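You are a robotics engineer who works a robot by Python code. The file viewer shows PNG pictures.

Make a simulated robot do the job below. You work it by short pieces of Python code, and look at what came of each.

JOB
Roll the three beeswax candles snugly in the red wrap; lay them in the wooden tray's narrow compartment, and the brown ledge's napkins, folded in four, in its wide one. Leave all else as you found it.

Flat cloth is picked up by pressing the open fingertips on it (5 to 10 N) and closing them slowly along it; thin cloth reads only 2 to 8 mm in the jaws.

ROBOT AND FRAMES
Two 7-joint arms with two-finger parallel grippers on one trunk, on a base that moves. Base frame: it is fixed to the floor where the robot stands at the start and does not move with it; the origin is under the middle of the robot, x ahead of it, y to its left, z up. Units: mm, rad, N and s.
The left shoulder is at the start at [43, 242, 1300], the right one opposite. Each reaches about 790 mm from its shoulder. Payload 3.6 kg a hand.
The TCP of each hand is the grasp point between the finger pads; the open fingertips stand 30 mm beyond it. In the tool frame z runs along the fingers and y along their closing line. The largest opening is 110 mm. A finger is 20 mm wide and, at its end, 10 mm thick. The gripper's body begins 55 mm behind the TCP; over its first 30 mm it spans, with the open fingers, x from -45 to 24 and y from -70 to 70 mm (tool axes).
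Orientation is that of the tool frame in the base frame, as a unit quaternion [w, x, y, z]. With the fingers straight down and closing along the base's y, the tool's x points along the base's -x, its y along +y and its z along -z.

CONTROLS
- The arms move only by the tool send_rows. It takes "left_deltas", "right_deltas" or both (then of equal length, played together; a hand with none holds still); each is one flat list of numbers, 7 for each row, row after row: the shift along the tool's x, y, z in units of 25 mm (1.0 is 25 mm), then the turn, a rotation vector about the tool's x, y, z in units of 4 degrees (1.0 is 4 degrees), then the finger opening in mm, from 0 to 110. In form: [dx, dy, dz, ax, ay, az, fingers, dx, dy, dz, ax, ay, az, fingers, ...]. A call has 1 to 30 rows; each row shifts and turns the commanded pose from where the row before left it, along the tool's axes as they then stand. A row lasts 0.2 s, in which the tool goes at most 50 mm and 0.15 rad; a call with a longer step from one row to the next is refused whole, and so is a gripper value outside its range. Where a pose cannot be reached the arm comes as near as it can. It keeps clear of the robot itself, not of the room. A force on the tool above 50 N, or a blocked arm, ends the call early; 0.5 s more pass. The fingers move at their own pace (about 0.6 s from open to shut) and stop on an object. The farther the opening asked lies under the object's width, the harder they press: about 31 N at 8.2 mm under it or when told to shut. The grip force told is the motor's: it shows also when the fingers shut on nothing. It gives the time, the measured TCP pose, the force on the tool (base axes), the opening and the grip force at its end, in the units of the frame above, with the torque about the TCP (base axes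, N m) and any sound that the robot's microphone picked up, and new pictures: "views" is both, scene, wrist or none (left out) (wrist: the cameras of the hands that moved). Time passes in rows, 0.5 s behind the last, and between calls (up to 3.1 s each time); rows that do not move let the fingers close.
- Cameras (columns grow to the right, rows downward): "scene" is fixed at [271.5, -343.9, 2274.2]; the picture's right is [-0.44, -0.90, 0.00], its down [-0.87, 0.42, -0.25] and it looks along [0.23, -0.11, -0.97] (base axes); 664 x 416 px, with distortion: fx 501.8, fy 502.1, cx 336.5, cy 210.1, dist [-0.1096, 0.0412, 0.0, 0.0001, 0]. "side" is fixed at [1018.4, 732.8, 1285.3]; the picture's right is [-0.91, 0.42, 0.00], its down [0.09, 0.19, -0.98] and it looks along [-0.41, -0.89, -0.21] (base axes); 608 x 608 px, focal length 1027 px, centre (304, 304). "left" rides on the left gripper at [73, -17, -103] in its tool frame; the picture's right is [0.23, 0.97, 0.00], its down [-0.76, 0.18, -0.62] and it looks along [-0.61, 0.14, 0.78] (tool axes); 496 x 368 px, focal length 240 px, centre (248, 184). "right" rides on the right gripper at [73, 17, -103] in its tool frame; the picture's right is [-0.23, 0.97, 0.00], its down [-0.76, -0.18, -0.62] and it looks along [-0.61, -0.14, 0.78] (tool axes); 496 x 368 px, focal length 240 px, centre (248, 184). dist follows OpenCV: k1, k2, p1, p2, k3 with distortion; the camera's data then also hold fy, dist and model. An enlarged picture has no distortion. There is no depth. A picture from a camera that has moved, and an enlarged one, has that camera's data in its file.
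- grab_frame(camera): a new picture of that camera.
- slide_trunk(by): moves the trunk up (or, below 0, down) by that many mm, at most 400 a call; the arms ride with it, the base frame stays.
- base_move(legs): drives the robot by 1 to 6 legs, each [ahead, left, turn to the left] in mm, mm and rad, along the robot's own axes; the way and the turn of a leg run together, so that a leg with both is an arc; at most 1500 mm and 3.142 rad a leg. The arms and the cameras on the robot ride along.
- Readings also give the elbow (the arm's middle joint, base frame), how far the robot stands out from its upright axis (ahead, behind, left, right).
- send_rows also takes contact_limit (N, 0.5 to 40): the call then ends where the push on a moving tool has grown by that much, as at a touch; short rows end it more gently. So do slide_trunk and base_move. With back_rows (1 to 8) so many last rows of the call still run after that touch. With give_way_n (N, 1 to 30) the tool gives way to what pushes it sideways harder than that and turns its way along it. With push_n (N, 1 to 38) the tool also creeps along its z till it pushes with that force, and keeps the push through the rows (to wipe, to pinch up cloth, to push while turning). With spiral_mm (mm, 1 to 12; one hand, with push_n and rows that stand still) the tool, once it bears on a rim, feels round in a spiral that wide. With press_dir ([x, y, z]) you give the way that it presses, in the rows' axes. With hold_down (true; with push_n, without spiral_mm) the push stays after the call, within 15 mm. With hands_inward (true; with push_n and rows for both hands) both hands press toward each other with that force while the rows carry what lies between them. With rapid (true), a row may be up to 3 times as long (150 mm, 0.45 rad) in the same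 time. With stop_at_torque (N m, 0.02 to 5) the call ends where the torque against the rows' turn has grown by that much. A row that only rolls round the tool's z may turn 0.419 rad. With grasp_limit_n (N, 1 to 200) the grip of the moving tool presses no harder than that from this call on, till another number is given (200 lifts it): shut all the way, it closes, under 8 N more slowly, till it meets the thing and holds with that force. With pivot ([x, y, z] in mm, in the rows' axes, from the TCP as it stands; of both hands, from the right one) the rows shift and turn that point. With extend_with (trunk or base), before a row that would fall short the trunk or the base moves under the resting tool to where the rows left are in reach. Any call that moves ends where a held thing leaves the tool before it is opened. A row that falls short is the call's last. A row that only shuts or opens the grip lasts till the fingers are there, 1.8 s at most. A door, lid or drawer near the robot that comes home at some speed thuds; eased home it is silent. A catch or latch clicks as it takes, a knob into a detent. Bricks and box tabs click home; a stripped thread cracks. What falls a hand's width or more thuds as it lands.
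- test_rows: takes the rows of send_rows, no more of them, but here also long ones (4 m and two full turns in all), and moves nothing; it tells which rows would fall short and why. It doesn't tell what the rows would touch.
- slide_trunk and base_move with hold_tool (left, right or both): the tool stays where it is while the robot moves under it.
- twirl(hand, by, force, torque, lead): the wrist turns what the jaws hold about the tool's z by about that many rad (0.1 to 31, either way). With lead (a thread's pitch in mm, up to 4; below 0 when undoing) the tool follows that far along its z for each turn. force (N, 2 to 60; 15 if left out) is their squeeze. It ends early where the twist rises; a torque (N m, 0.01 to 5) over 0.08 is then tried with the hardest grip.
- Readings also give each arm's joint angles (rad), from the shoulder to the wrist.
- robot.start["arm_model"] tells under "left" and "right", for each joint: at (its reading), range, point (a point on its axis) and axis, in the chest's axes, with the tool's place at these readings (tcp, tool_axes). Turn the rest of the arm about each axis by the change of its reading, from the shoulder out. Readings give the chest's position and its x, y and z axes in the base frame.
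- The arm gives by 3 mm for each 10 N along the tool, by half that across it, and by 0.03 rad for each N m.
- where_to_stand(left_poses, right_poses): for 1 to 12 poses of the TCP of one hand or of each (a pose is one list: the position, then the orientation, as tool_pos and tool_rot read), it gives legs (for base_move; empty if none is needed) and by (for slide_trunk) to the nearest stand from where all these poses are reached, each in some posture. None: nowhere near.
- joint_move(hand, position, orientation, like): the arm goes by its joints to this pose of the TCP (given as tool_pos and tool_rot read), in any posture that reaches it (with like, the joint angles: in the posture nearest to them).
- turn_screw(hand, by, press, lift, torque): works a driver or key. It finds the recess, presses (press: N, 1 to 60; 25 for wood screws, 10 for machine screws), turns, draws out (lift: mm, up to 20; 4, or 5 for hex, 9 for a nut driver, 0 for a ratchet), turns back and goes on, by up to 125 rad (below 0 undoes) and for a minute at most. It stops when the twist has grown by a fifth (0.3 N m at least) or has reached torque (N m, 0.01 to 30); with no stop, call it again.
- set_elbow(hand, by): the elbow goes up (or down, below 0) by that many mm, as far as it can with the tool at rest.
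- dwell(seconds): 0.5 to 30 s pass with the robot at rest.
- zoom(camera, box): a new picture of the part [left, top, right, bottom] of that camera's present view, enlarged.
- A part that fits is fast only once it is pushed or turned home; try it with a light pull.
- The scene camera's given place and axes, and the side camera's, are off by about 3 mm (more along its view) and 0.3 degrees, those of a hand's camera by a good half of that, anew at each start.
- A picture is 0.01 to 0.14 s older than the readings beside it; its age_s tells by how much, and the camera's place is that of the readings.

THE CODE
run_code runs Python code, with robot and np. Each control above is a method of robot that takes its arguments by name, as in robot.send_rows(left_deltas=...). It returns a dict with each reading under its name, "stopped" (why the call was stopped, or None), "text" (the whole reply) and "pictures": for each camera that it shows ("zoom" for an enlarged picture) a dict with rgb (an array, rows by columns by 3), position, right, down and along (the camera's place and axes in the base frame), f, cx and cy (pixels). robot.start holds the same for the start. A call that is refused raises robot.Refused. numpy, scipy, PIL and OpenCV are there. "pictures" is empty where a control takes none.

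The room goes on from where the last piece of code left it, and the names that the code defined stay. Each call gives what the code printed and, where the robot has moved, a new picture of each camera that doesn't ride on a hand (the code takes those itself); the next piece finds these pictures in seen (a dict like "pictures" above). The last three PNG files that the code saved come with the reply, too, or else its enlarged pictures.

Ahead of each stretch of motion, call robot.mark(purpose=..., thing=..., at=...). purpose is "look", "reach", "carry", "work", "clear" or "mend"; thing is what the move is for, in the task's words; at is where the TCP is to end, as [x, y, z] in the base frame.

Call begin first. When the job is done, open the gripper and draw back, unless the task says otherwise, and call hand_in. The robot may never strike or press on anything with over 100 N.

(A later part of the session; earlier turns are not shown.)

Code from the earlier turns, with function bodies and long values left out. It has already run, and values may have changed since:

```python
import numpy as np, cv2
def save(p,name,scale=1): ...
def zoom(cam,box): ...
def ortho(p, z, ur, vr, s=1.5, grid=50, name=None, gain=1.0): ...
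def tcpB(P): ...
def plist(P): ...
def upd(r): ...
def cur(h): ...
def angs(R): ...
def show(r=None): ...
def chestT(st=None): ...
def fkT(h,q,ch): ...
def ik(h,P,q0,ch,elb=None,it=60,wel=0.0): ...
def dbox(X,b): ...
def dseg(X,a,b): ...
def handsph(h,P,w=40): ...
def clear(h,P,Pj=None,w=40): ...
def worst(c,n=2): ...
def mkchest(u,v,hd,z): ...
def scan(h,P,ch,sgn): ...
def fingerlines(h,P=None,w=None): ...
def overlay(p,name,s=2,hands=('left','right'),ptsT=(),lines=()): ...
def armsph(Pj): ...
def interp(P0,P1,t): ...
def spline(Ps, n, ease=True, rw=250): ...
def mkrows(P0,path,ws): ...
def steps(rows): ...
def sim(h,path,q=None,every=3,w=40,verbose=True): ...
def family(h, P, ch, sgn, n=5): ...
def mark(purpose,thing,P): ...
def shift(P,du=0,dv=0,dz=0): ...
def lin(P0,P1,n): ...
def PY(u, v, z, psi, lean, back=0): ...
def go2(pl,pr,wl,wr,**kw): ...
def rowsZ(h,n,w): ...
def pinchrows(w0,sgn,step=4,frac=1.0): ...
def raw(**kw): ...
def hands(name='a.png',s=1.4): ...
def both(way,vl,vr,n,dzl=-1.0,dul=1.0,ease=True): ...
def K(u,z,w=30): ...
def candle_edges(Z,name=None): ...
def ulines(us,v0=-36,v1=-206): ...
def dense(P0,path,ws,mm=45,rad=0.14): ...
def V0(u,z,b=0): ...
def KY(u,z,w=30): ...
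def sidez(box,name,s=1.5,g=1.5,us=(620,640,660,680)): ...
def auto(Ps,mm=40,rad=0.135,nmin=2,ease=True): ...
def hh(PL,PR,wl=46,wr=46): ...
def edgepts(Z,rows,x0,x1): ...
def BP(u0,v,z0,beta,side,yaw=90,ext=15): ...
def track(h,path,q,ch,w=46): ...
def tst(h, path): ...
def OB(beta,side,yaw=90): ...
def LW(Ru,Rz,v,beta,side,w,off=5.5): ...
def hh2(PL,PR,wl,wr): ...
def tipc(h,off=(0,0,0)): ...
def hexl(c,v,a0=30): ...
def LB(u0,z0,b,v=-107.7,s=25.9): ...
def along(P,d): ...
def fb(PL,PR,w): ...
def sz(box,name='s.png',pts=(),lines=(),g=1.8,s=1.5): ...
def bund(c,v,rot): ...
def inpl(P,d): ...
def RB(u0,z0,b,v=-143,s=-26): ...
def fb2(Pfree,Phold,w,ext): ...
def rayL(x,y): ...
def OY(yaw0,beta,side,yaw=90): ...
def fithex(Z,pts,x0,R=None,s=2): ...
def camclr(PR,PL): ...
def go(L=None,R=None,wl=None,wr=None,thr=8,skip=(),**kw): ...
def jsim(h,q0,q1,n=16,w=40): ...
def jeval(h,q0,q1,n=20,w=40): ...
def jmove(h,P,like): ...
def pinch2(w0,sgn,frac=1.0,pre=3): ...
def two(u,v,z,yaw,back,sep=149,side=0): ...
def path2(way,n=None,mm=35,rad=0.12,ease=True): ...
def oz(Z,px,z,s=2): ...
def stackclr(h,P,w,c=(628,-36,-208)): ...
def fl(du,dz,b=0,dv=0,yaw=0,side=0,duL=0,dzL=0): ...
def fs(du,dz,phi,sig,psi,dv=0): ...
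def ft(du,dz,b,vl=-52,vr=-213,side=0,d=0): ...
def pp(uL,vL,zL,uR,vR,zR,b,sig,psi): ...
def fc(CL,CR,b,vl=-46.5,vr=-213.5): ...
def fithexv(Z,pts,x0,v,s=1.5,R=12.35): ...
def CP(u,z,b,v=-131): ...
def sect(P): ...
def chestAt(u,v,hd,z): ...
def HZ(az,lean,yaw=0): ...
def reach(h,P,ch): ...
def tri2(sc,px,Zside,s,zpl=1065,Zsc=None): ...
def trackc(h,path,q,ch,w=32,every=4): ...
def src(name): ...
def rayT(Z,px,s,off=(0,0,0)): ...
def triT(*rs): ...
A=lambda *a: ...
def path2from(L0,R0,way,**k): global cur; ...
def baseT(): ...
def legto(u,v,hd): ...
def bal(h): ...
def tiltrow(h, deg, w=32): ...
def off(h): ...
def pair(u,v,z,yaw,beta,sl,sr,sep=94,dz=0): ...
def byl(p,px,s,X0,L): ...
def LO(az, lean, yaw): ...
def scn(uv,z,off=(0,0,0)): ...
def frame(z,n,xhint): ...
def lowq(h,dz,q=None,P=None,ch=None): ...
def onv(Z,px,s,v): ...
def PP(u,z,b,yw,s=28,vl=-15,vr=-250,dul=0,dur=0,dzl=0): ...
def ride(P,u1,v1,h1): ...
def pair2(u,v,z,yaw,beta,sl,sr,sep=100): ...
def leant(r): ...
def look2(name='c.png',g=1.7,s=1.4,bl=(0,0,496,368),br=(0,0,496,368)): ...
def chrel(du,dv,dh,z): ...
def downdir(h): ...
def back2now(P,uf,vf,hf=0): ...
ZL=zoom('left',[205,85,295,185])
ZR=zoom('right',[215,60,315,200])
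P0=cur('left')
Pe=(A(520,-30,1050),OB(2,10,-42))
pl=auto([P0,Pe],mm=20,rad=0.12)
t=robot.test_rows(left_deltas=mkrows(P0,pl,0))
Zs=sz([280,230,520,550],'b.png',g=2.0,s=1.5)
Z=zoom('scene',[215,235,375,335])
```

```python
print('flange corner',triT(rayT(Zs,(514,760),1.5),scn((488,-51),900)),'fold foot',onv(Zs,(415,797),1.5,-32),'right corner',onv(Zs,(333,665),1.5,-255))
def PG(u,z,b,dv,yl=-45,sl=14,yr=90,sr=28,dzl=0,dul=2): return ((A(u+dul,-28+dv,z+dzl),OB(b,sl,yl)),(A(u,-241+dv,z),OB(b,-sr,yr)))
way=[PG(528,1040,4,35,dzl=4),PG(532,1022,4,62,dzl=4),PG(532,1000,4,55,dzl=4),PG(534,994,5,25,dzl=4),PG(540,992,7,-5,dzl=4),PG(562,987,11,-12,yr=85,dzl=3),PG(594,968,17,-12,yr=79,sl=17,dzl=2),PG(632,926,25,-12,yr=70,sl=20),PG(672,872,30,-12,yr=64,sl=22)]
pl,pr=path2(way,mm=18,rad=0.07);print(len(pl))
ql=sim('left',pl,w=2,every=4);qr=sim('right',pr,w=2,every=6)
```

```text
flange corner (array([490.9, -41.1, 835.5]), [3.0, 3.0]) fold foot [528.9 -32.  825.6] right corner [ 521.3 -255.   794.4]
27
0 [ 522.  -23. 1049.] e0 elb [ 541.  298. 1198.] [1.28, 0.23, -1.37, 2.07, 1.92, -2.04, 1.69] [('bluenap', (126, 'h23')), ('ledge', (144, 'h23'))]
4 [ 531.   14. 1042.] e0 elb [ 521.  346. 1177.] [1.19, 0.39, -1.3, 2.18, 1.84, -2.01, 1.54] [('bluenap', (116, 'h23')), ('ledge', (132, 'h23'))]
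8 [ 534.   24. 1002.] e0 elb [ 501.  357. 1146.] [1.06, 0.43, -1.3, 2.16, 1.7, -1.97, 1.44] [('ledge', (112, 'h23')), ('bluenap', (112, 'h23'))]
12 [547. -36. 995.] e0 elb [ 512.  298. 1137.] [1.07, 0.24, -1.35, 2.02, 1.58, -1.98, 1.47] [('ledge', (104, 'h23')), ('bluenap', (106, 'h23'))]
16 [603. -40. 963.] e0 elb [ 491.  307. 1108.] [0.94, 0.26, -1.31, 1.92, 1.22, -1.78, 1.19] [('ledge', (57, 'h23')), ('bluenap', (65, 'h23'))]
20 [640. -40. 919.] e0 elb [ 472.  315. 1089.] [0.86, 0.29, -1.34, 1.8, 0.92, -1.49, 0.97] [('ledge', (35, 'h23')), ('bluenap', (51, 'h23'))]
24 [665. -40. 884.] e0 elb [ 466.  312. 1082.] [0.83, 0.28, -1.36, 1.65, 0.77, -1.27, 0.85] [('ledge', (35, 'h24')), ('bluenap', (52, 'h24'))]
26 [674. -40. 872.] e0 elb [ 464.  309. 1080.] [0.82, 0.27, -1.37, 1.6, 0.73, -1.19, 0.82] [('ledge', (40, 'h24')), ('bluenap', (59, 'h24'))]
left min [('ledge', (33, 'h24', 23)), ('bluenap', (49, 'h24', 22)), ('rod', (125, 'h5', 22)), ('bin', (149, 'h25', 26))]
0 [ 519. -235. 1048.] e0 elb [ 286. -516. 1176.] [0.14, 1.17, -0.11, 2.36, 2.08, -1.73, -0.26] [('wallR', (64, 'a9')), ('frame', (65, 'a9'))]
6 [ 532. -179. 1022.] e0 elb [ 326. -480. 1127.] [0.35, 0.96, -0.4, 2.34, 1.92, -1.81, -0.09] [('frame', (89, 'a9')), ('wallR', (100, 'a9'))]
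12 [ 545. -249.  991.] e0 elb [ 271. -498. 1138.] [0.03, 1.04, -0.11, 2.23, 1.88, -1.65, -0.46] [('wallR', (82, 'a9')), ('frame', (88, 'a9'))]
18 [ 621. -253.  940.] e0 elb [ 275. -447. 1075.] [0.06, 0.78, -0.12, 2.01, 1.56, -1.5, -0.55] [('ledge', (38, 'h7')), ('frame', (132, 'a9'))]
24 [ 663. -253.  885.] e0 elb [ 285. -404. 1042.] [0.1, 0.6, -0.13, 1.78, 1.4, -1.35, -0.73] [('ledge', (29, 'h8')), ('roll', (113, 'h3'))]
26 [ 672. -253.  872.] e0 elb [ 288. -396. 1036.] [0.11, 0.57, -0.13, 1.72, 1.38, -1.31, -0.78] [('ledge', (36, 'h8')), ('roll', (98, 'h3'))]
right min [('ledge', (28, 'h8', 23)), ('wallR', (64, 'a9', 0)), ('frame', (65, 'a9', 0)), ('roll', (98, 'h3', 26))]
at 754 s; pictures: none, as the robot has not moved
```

```python
def PG(u,z,b,dv,yl=-45,sl=14,yr=90,sr=28,dzl=-28,dul=2): return ((A(u+dul,-29+dv,z+dzl),OB(b,sl,yl)),(A(u,-241+dv,z),OB(b,-sr,yr)))
way=[PG(528,1042,4,38,dzl=-18),PG(533,1026,4,64),PG(533,1003,4,58),PG(534,996,4,28),PG(537,996,5,-10)]
pl,pr=path2(way,mm=16,rad=0.07);print(len(pl))
t=robot.test_rows(left_deltas=mkrows(cur('left'),pl,0),right_deltas=mkrows(cur('right'),pr,0));print(t['text'][:300])
if 'every row' in t['text']:
    mark('work','green napkin',pr[-1])
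    r=go(L=pl,R=pr,wl=0,wr=0,thr=25)
Zs=sz([280,290,520,600],'b.png',g=2.0,s=1.5)
Z=zoom('scene',[215,235,375,335]);ortho(Z,760,(440,620),(-320,50),s=3,grid=50,name='a.png',gain=2.0)
look2('c.png',g=1.8,bl=(130,0,370,200),br=(130,0,370,200))
```

```text
17
every row is in reach
stopped: None t 758.0
l tip [538.4 -38.4 968. ] yaw/back/side [-46.3   4.4  14.3] w 2.0 gf 30.8 F [-0.4 -0.2  0. ] elb [ 501.  299. 1121.] q [1.0, 0.24, -1.35, 1.97, 1.55, -1.93, 1.4]
r tip [ 536.9 -250.9  996. ] yaw/back/side [ 92.2   4.5 -28.2] w 1.5 gf 30.6 F [0.1 0.7 0. ] elb [ 274. -503. 1147.] q [0.05, 1.07, -0.12, 2.23, 1.94, -1.68, -0.44]
["left joints allow a turn about the tool's z of: [4.363, -1.571]", "right joints allow a turn about the tool's z of: [3.491, -3.142]", 'stops so far: 2']
left err [-0.6  0.6  0. ] [('ledge', (100, 'h23')), ('bluenap', (109, 'h23')), ('rod', (179, 'h5'))]
right err [-0.1  0.1  0. ] [('wallR', (78, 'a9')), ('frame', (83, 'a9')), ('ledge', (100, 'h9'))]
at 758 s; pictures: scene, side, b.png, a.png, c.png
```

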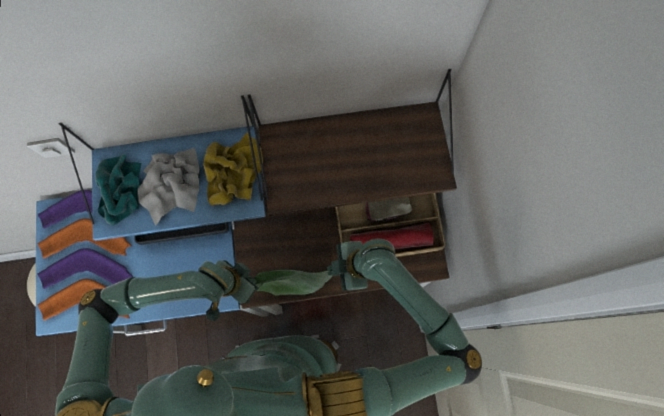

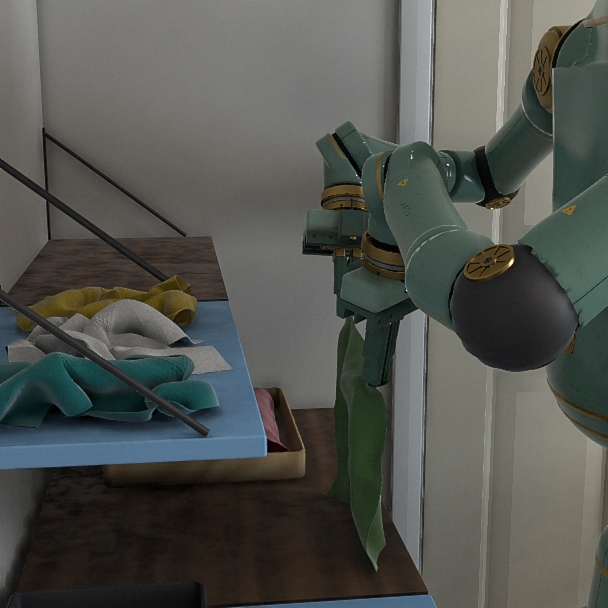

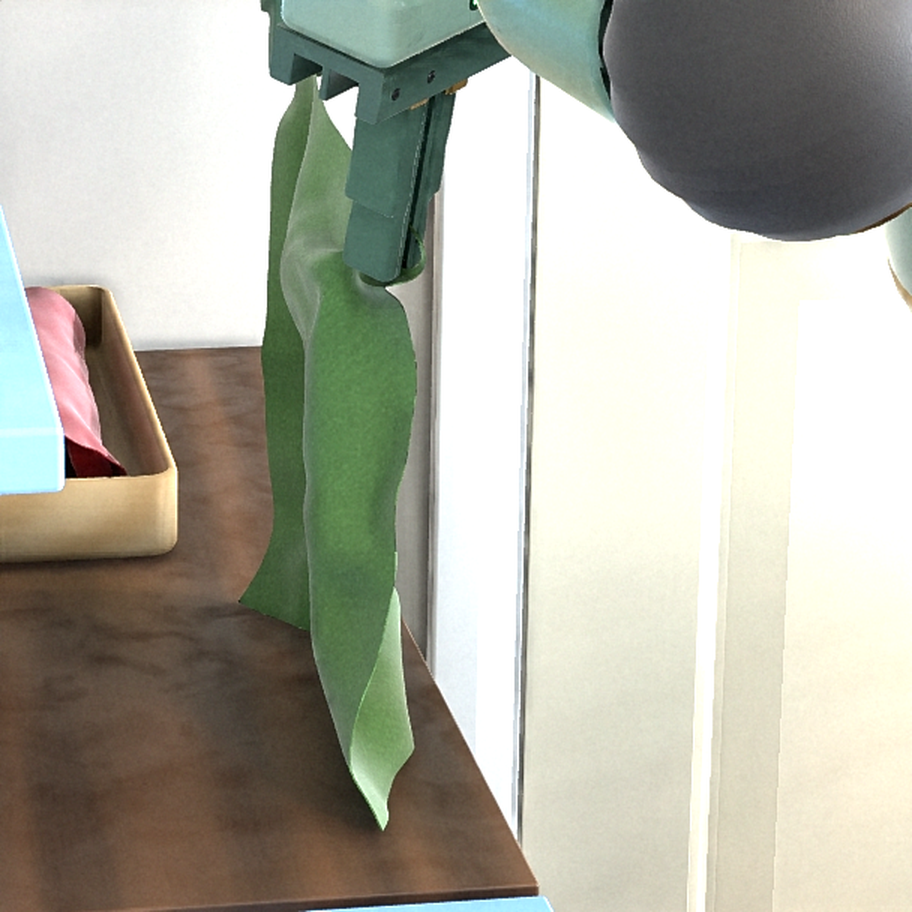

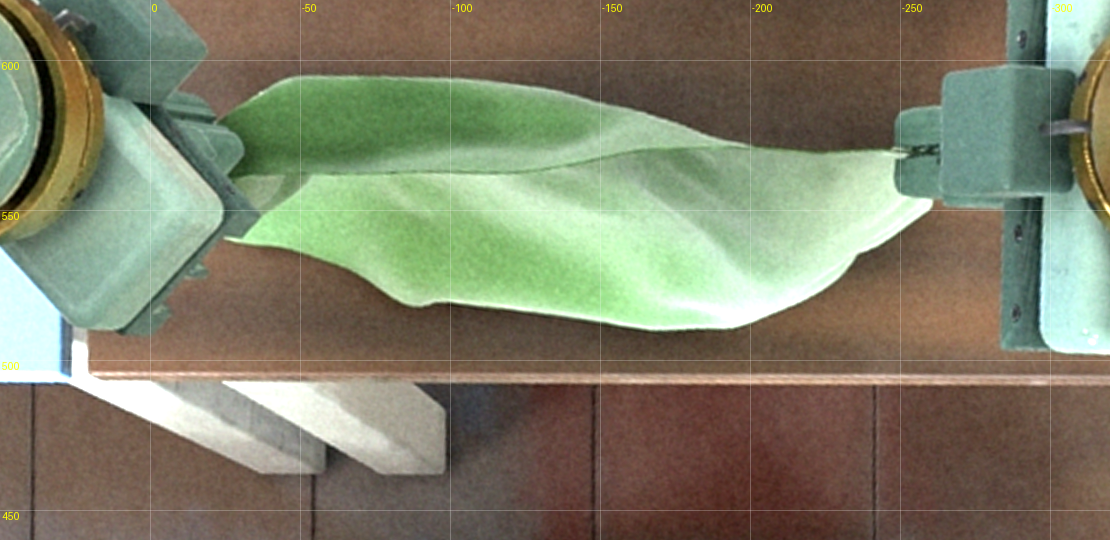

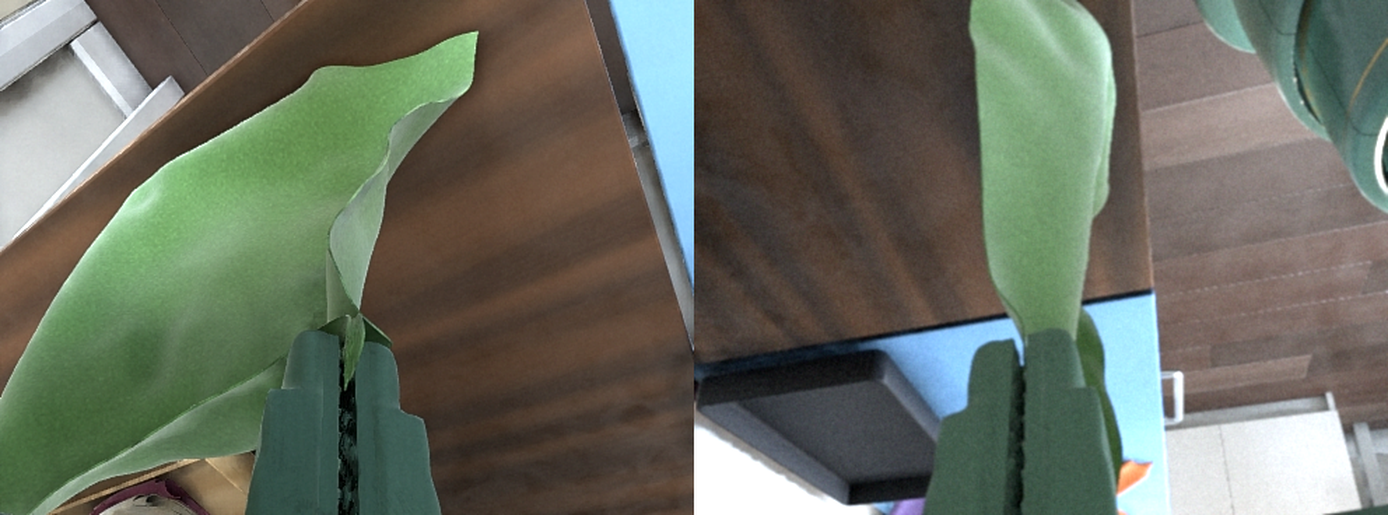

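```python
way=[((A(538,-39,972),OB(5,14,-45)),(A(528,-248,1012),OB(4,-28,90))),((A(534,-40,975),OB(5,14,-45)),(A(506,-245,1026),OB(3,-28,90)))]
pl,pr=path2(way,mm=12,rad=0.07);print(len(pl),[round(np.linalg.norm(a[0]-b[0])) for a,b in zip(pl,pr)])
r=go(L=pl,R=pr,wl=0,wr=0,thr=25)
Zs=sz([280,290,520,600],'b.png',g=2.0,s=1.5)
Z=zoom('scene',[215,235,375,335]);ortho(Z,760,(440,620),(-320,50),s=3,grid=50,name='a.png',gain=2.0)
look2('c.png',g=1.8,bl=(0,0,370,270),br=(130,0,370,200))
```

```text
5 [214, 213, 213, 213, 213]
stopped: None t 759.7
l tip [534.  -39.8 975.2] yaw/back/side [-46.4   5.   13.9] w 2.0 gf 31.0 F [-0.3 -0.5  0. ] elb [ 505.  296. 1127.] q [1.02, 0.22, -1.37, 1.99, 1.57, -1.96, 1.45]
r tip [ 505.5 -244.2 1026.1] yaw/back/side [ 91.5   2.4 -28. ] w 1.5 gf 31.2 F [-0.3  0.7  0. ] elb [ 267. -520. 1182.] q [-0.02, 1.19, -0.04, 2.35, 2.03, -1.65, -0.36]
["left joints allow a turn about the tool's z of: [4.363, -1.396]", "right joints allow a turn about the tool's z of: [3.491, -3.316]", 'stops so far: 2']
left err [-0.   0.2  0.2] [('ledge', (106, 'h23')), ('bluenap', (114, 'h23')), ('rod', (185, 'h5'))]
right err [-0.5  0.8  0.1] [('wallR', (60, 'a9')), ('frame', (72, 'a9')), ('ledge', (136, 'h9'))]
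at 761 s; pictures: scene, side, b.png, a.png, c.png
```

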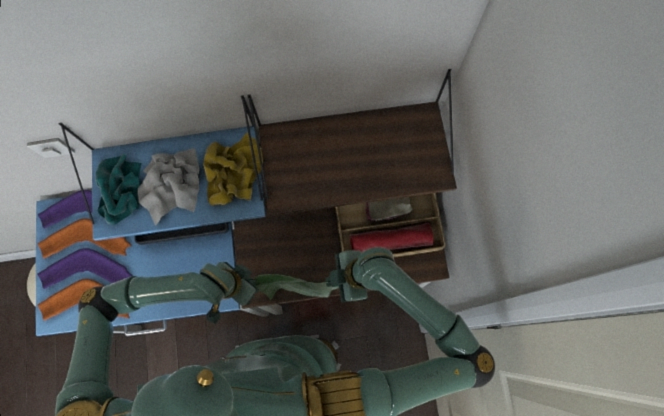

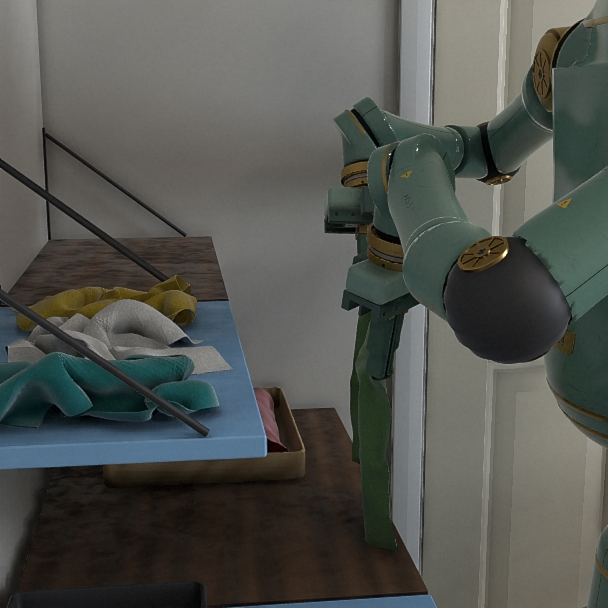

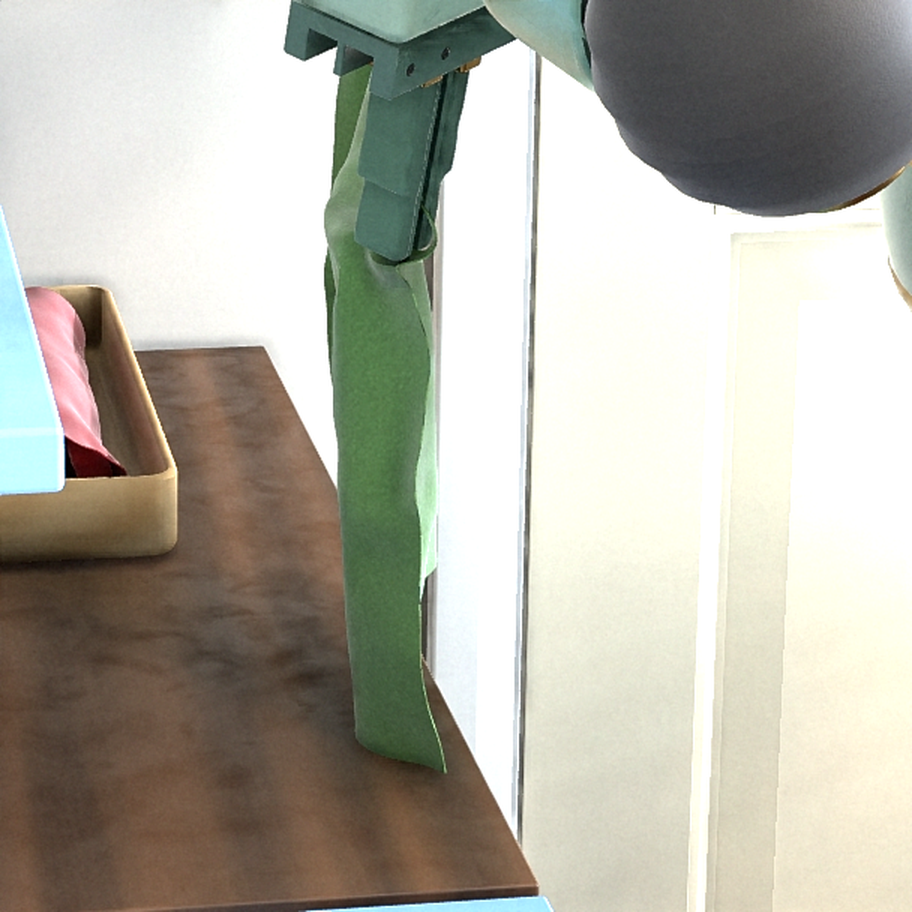

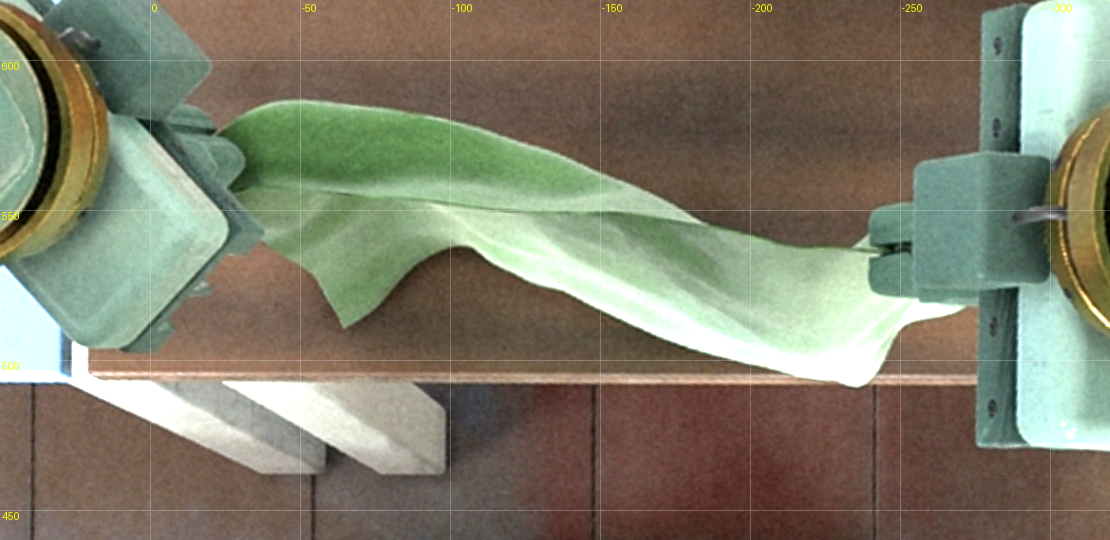

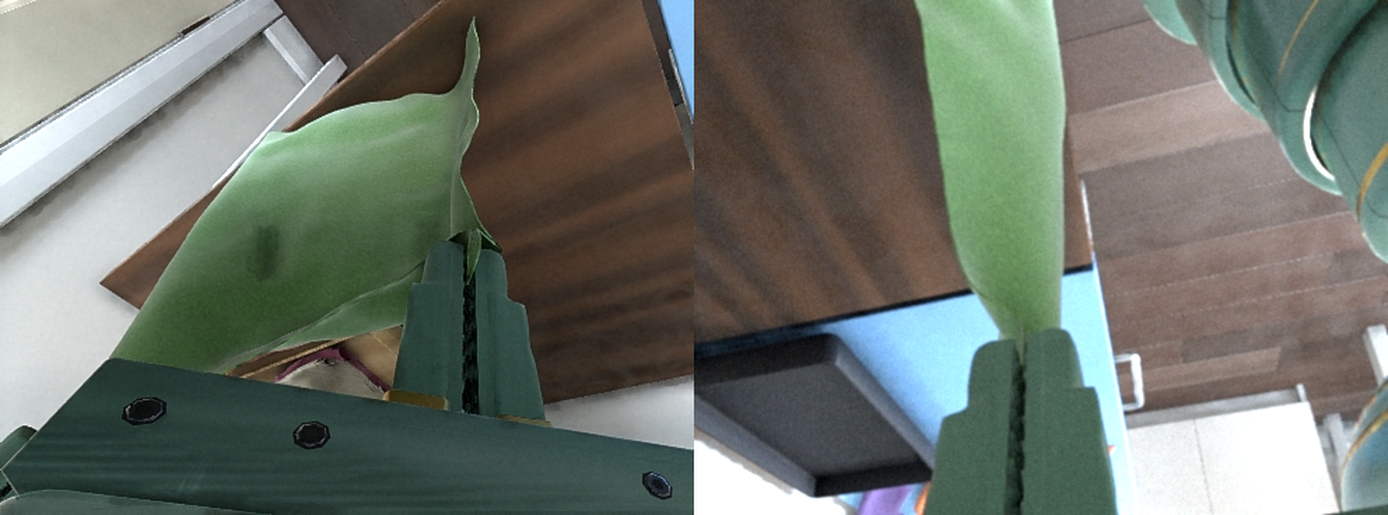

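```python
way=[PG(506,1030,3,22,dzl=-36),PG(499,1024,3,66),PG(505,1010,3,66),PG(528,1001,5,46),PG(545,996,7,12),PG(560,992,10,-10,yr=86)]
pl,pr=path2(way,mm=15,rad=0.07);print(len(pl),[round(np.linalg.norm(a[0]-b[0])) for a,b in zip(pl,pr)])
t=robot.test_rows(left_deltas=mkrows(cur('left'),pl,0),right_deltas=mkrows(cur('right'),pr,0));print(t['text'][:300])
if 'every row' in t['text']:
    mark('mend','green napkin',pr[-1])
    r=go(L=pl,R=pr,wl=0,wr=0,thr=25)
Zs=sz([280,290,520,600],'b.png',g=2.0,s=1.5)
Z=zoom('scene',[215,235,375,335]);ortho(Z,760,(440,620),(-320,50),s=3,grid=50,name='a.png',gain=2.0)
look2('c.png',g=1.8,bl=(0,0,370,270),br=(130,0,496,270))
```

```text
22 [213, 213, 213, 214, 214, 215, 216, 215, 215, 214, 214, 214, 214, 214, 214, 214, 214, 214, 214, 214, 214, 214]
every row is in reach
stopped: None t 767.8
l tip [561.8 -38.9 964.2] yaw/back/side [-47.5   9.5  14.5] w 2.0 gf 30.8 F [-0.2 -0.3  0. ] elb [ 498.  298. 1116.] q [0.98, 0.23, -1.35, 1.95, 1.44, -1.92, 1.35]
r tip [ 560.2 -251.8  991.9] yaw/back/side [ 90.7   9.  -28.3] w 1.5 gf 31.0 F [0.2 0.6 0.2] elb [ 277. -496. 1137.] q [0.07, 1.03, -0.13, 2.2, 1.85, -1.63, -0.45]
["left joints allow a turn about the tool's z of: [4.363, -1.745]", "right joints allow a turn about the tool's z of: [3.491, -2.967]", 'stops so far: 2']
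left err [-0.2  0.1  0.2] [('ledge', (85, 'h23')), ('bluenap', (94, 'h23')), ('rod', (166, 'h5'))]
right err [ 0.2 -0.8 -0.1] [('wallR', (84, 'a9')), ('ledge', (85, 'h9')), ('frame', (87, 'a9'))]
at 768 s; pictures: scene, side, b.png, a.png, c.png
```

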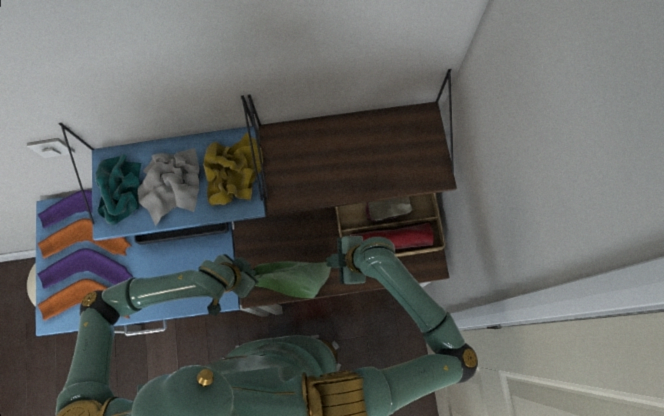

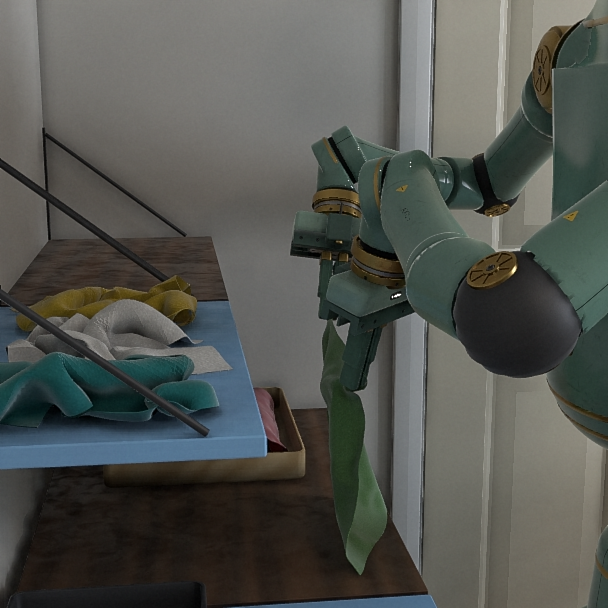

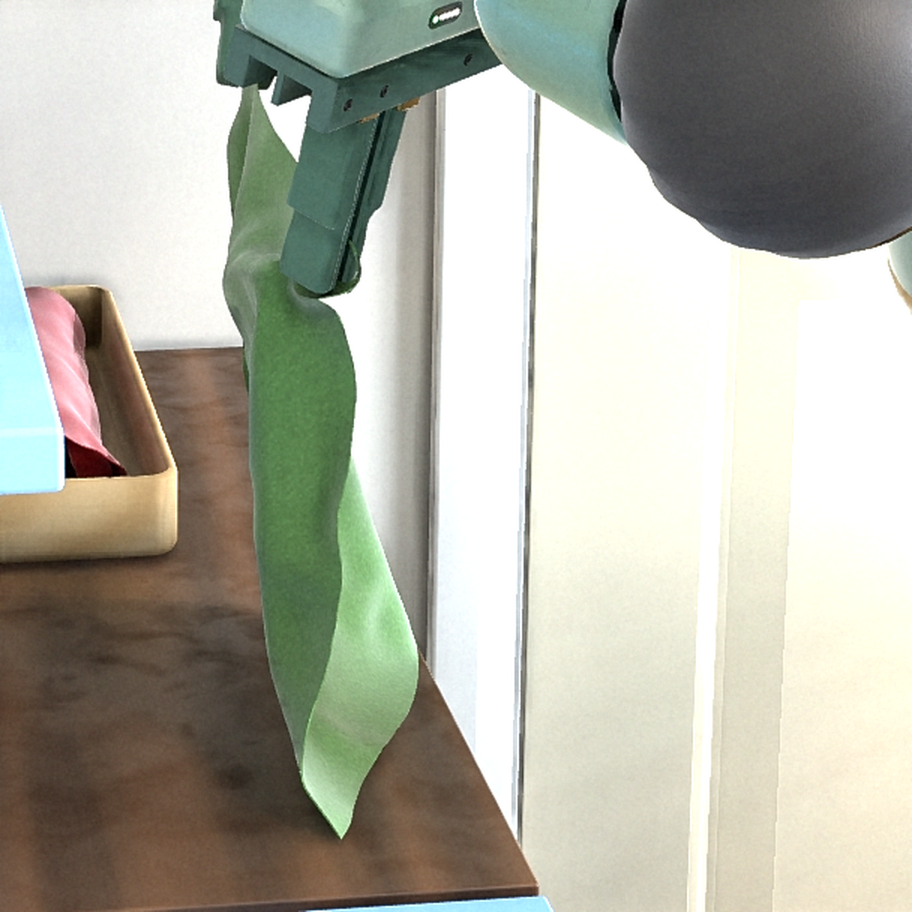

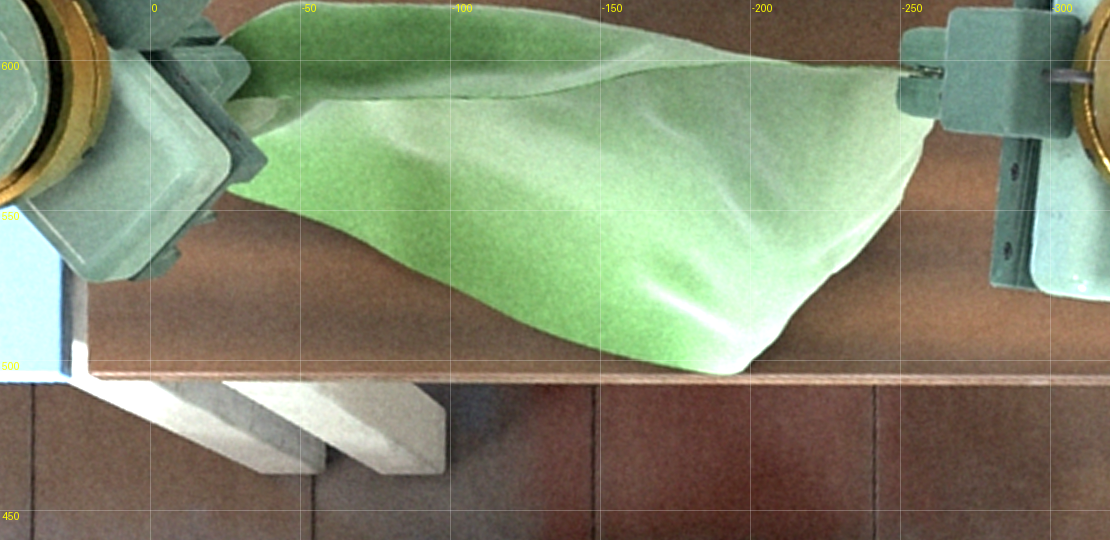

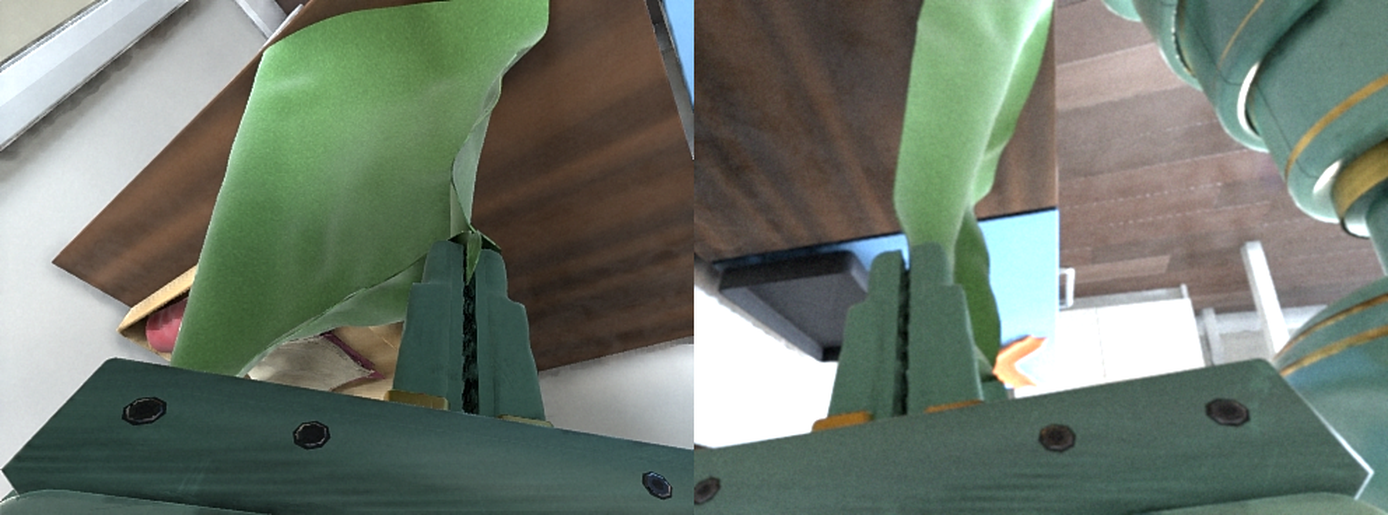

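```python
way=[((A(561,-39,964),OB(9,14,-50)),(A(520,-247,1003),OY(-10,2,-30,90))),((A(560,-39,963),OB(8,14,-55)),(A(468,-229,1005),OY(-22,-4,-32,90)))]
pl,pr=path2(way,mm=18,rad=0.08);print(len(pl),[round(np.linalg.norm(a[0]-b[0])) for a,b in zip(pl,pr)])
qr=sim('right',pr,w=2,every=3)
t=robot.test_rows(left_deltas=mkrows(cur('left'),pl,0),right_deltas=mkrows(cur('right'),pr,0));print(t['text'][:300])
if 'every row' in t['text']:
    mark('mend','green napkin',pr[-1])
    r=go(L=pl,R=pr,wl=0,wr=0,thr=25)
Zs=sz([280,290,520,600],'b.png',g=2.0,s=1.5)
Z=zoom('scene',[215,235,375,345]);ortho(Z,760,(420,620),(-320,50),s=3,grid=50,name='a.png',gain=2.0)
look2('c.png',g=1.8,bl=(0,0,370,270),br=(130,0,496,270))
```

```text
7 [215, 215, 216, 216, 216, 215, 215]
0 [ 551. -251.  995.] e0 elb [ 272. -500. 1144.] [0.03, 1.06, -0.11, 2.22, 1.87, -1.62, -0.41] [('wallR', (80, 'a9')), ('frame', (86, 'a9'))]
3 [ 504. -243. 1004.] e0 elb [ 238. -514. 1168.] [-0.23, 1.14, 0.08, 2.37, 1.88, -1.52, -0.23] [('wallR', (66, 'a9')), ('frame', (95, 'a10'))]
6 [ 468. -229. 1005.] e9 elb [ 223. -532. 1219.] [-0.58, 1.29, 0.26, 2.47, 1.78, -1.21, -0.15] [('wallR', (48, 'a9')), ('frame', (92, 'a10'))]
right min [('wallR', (48, 'a9', 6)), ('frame', (85, 'a9', 1)), ('ledge', (94, 'h9', 0)), ('bluenap', (200, 'h7', 0))]
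every row is in reach
stopped: None t 769.8
l tip [560.1 -39.7 962.6] yaw/back/side [-56.8   7.9  13.8] w 2.0 gf 30.7 F [-0.2 -0.5  0.1] elb [ 502.  296. 1121.] q [1.0, 0.22, -1.35, 1.92, 1.48, -1.91, 1.19]
r tip [ 468.6 -229.  1005. ] yaw/back/side [ 69.3   8.2 -31.1] w 1.5 gf 31.0 F [0.2 0.5 0. ] elb [ 202. -509. 1164.] q [-0.46, 1.08, 0.24, 2.5, 1.81, -1.49, -0.06]
["left joints allow a turn about the tool's z of: [4.189, -1.745]", "right joints allow a turn about the tool's z of: [3.142, -3.491]", 'stops so far: 2']
left err [ 0.1 -0.7 -0.4] [('ledge', (80, 'h23')), ('bluenap', (89, 'h23')), ('rod', (160, 'h23'))]
right err [ 0.6  0.  -0. ] [('wallR', (71, 'a9')), ('frame', (120, 'a10')), ('ledge', (174, 'h7'))]
at 771 s; pictures: scene, side, b.png, a.png, c.png
```

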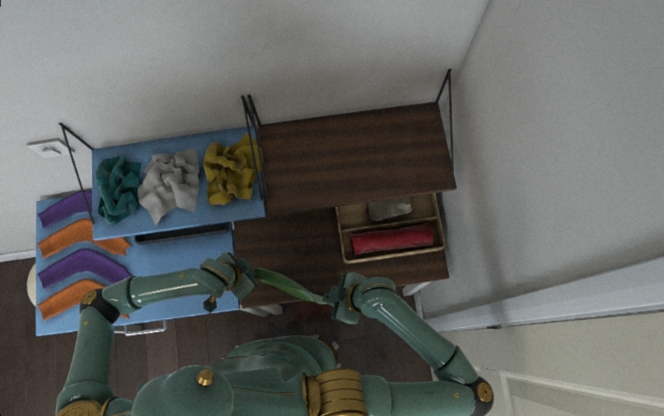

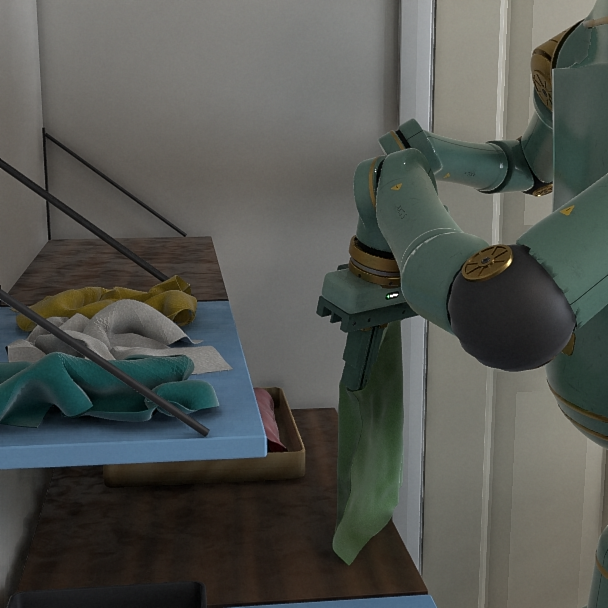

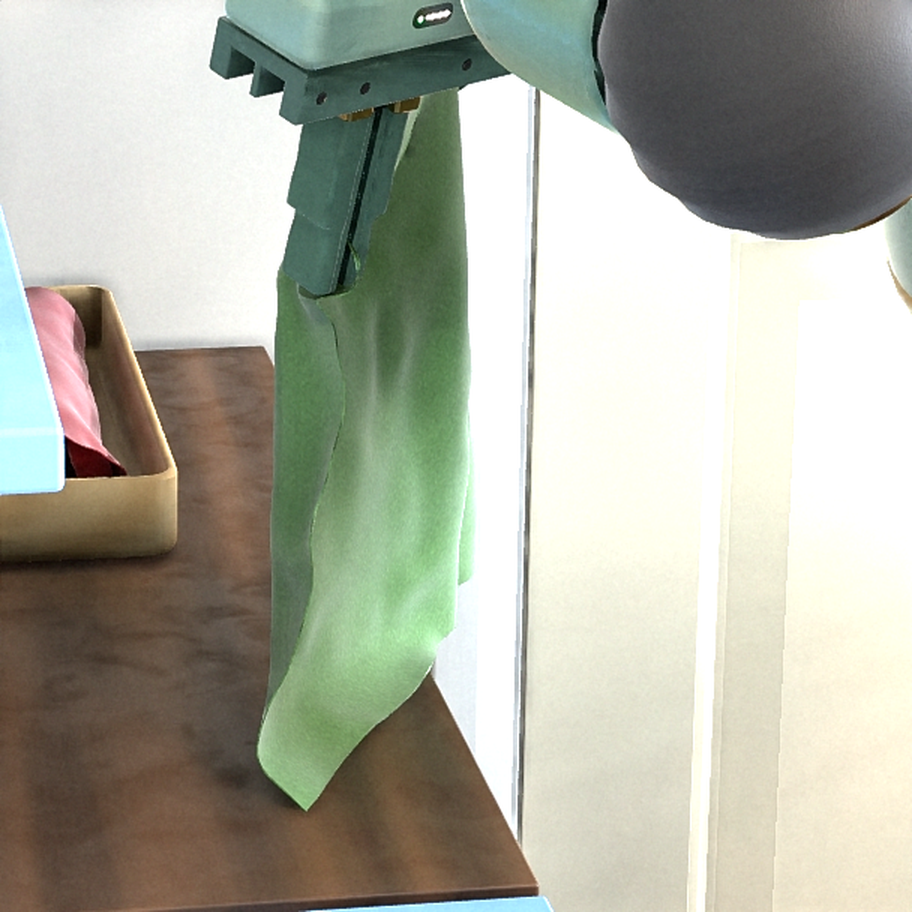

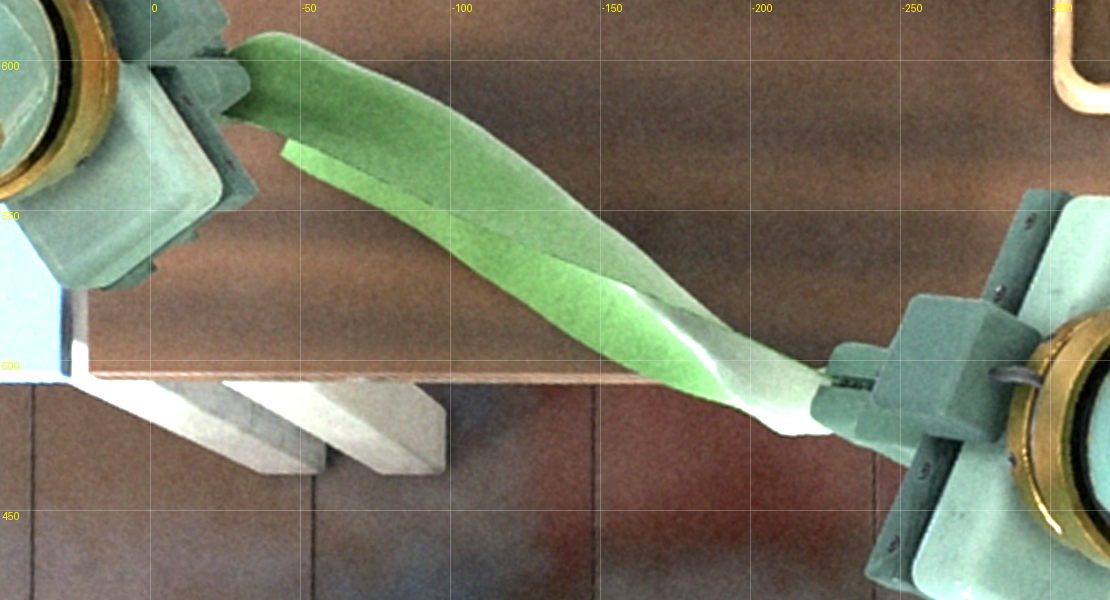

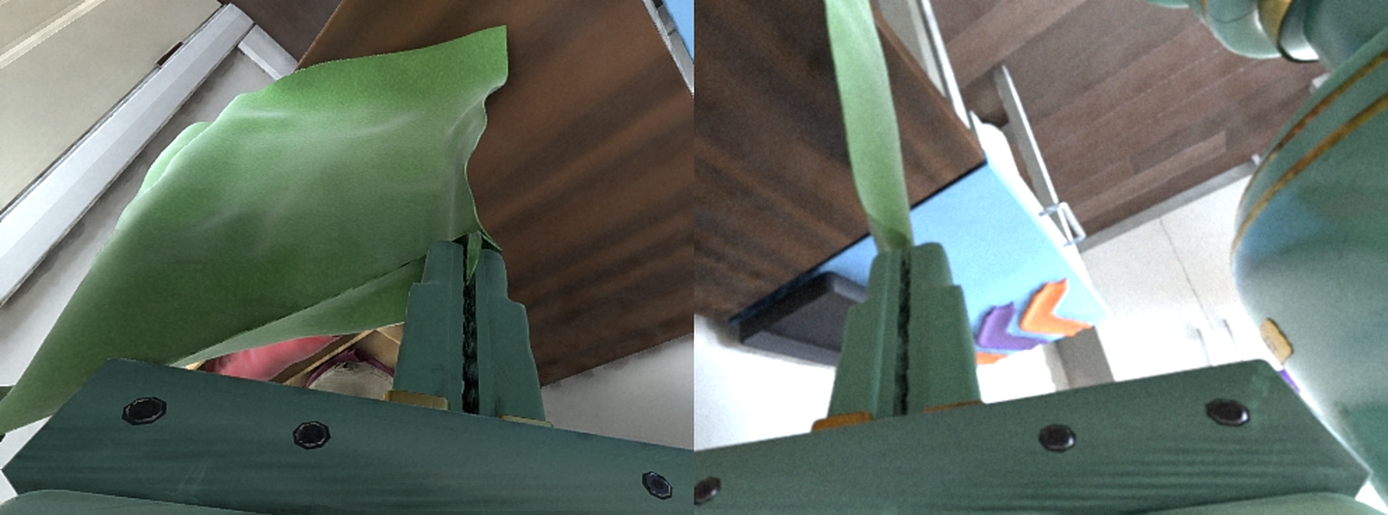

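```python
way=[((A(560,-32,963),OB(8,14,-55)),(A(470,-223,990),OY(-22,-3,-32,90))),((A(565,-24,962),OB(9,14,-50)),(A(522,-231,986),OY(-10,4,-30,90))),((A(584,-20,956),OB(14,15,-45)),(A(578,-233,982),OB(14,-28,82)))]
pl,pr=path2(way,mm=15,rad=0.08);print(len(pl),[round(np.linalg.norm(a[0]-b[0])) for a,b in zip(pl,pr)])
t=robot.test_rows(left_deltas=mkrows(cur('left'),pl,0),right_deltas=mkrows(cur('right'),pr,0));print(t['text'][:300])
if 'every row' in t['text']:
    mark('work','green napkin',pr[-1])
    r=go(L=pl,R=pr,wl=0,wr=0,thr=25)
Zs=sz([240,290,480,600],'b.png',g=2.0,s=1.5)
Z=zoom('scene',[215,225,375,335]);ortho(Z,758,(460,660),(-320,50),s=3,grid=50,name='a.png',gain=2.0)
```

```text
13 [213, 213, 214, 214, 213, 213, 213, 213, 213, 214, 214, 214, 215]
every row is in reach
stopped: None t 774.1
l tip [584.6 -20.  956.7] yaw/back/side [-48.8  13.5  15.8] w 2.0 gf 31.0 F [-0.3 -0.4  0. ] elb [ 490.  320. 1111.] q [0.95, 0.3, -1.33, 1.96, 1.33, -1.84, 1.24]
r tip [ 577.7 -233.1  981.7] yaw/back/side [ 88.7  12.5 -28.8] w 1.5 gf 31.6 F [-0.2  0.6 -0.1] elb [ 286. -480. 1115.] q [0.11, 0.95, -0.19, 2.19, 1.73, -1.61, -0.39]
["left joints allow a turn about the tool's z of: [4.363, -2.094]", "right joints allow a turn about the tool's z of: [3.316, -2.618]", 'stops so far: 2']
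left err [0.6 0.  0.7] [('ledge', (68, 'h23')), ('bluenap', (77, 'h23')), ('rod', (162, 'h5'))]
right err [-0.3 -0.1 -0.3] [('ledge', (72, 'h9')), ('frame', (98, 'a9')), ('wallR', (99, 'a9'))]
at 775 s; pictures: scene, side, b.png, a.png
```

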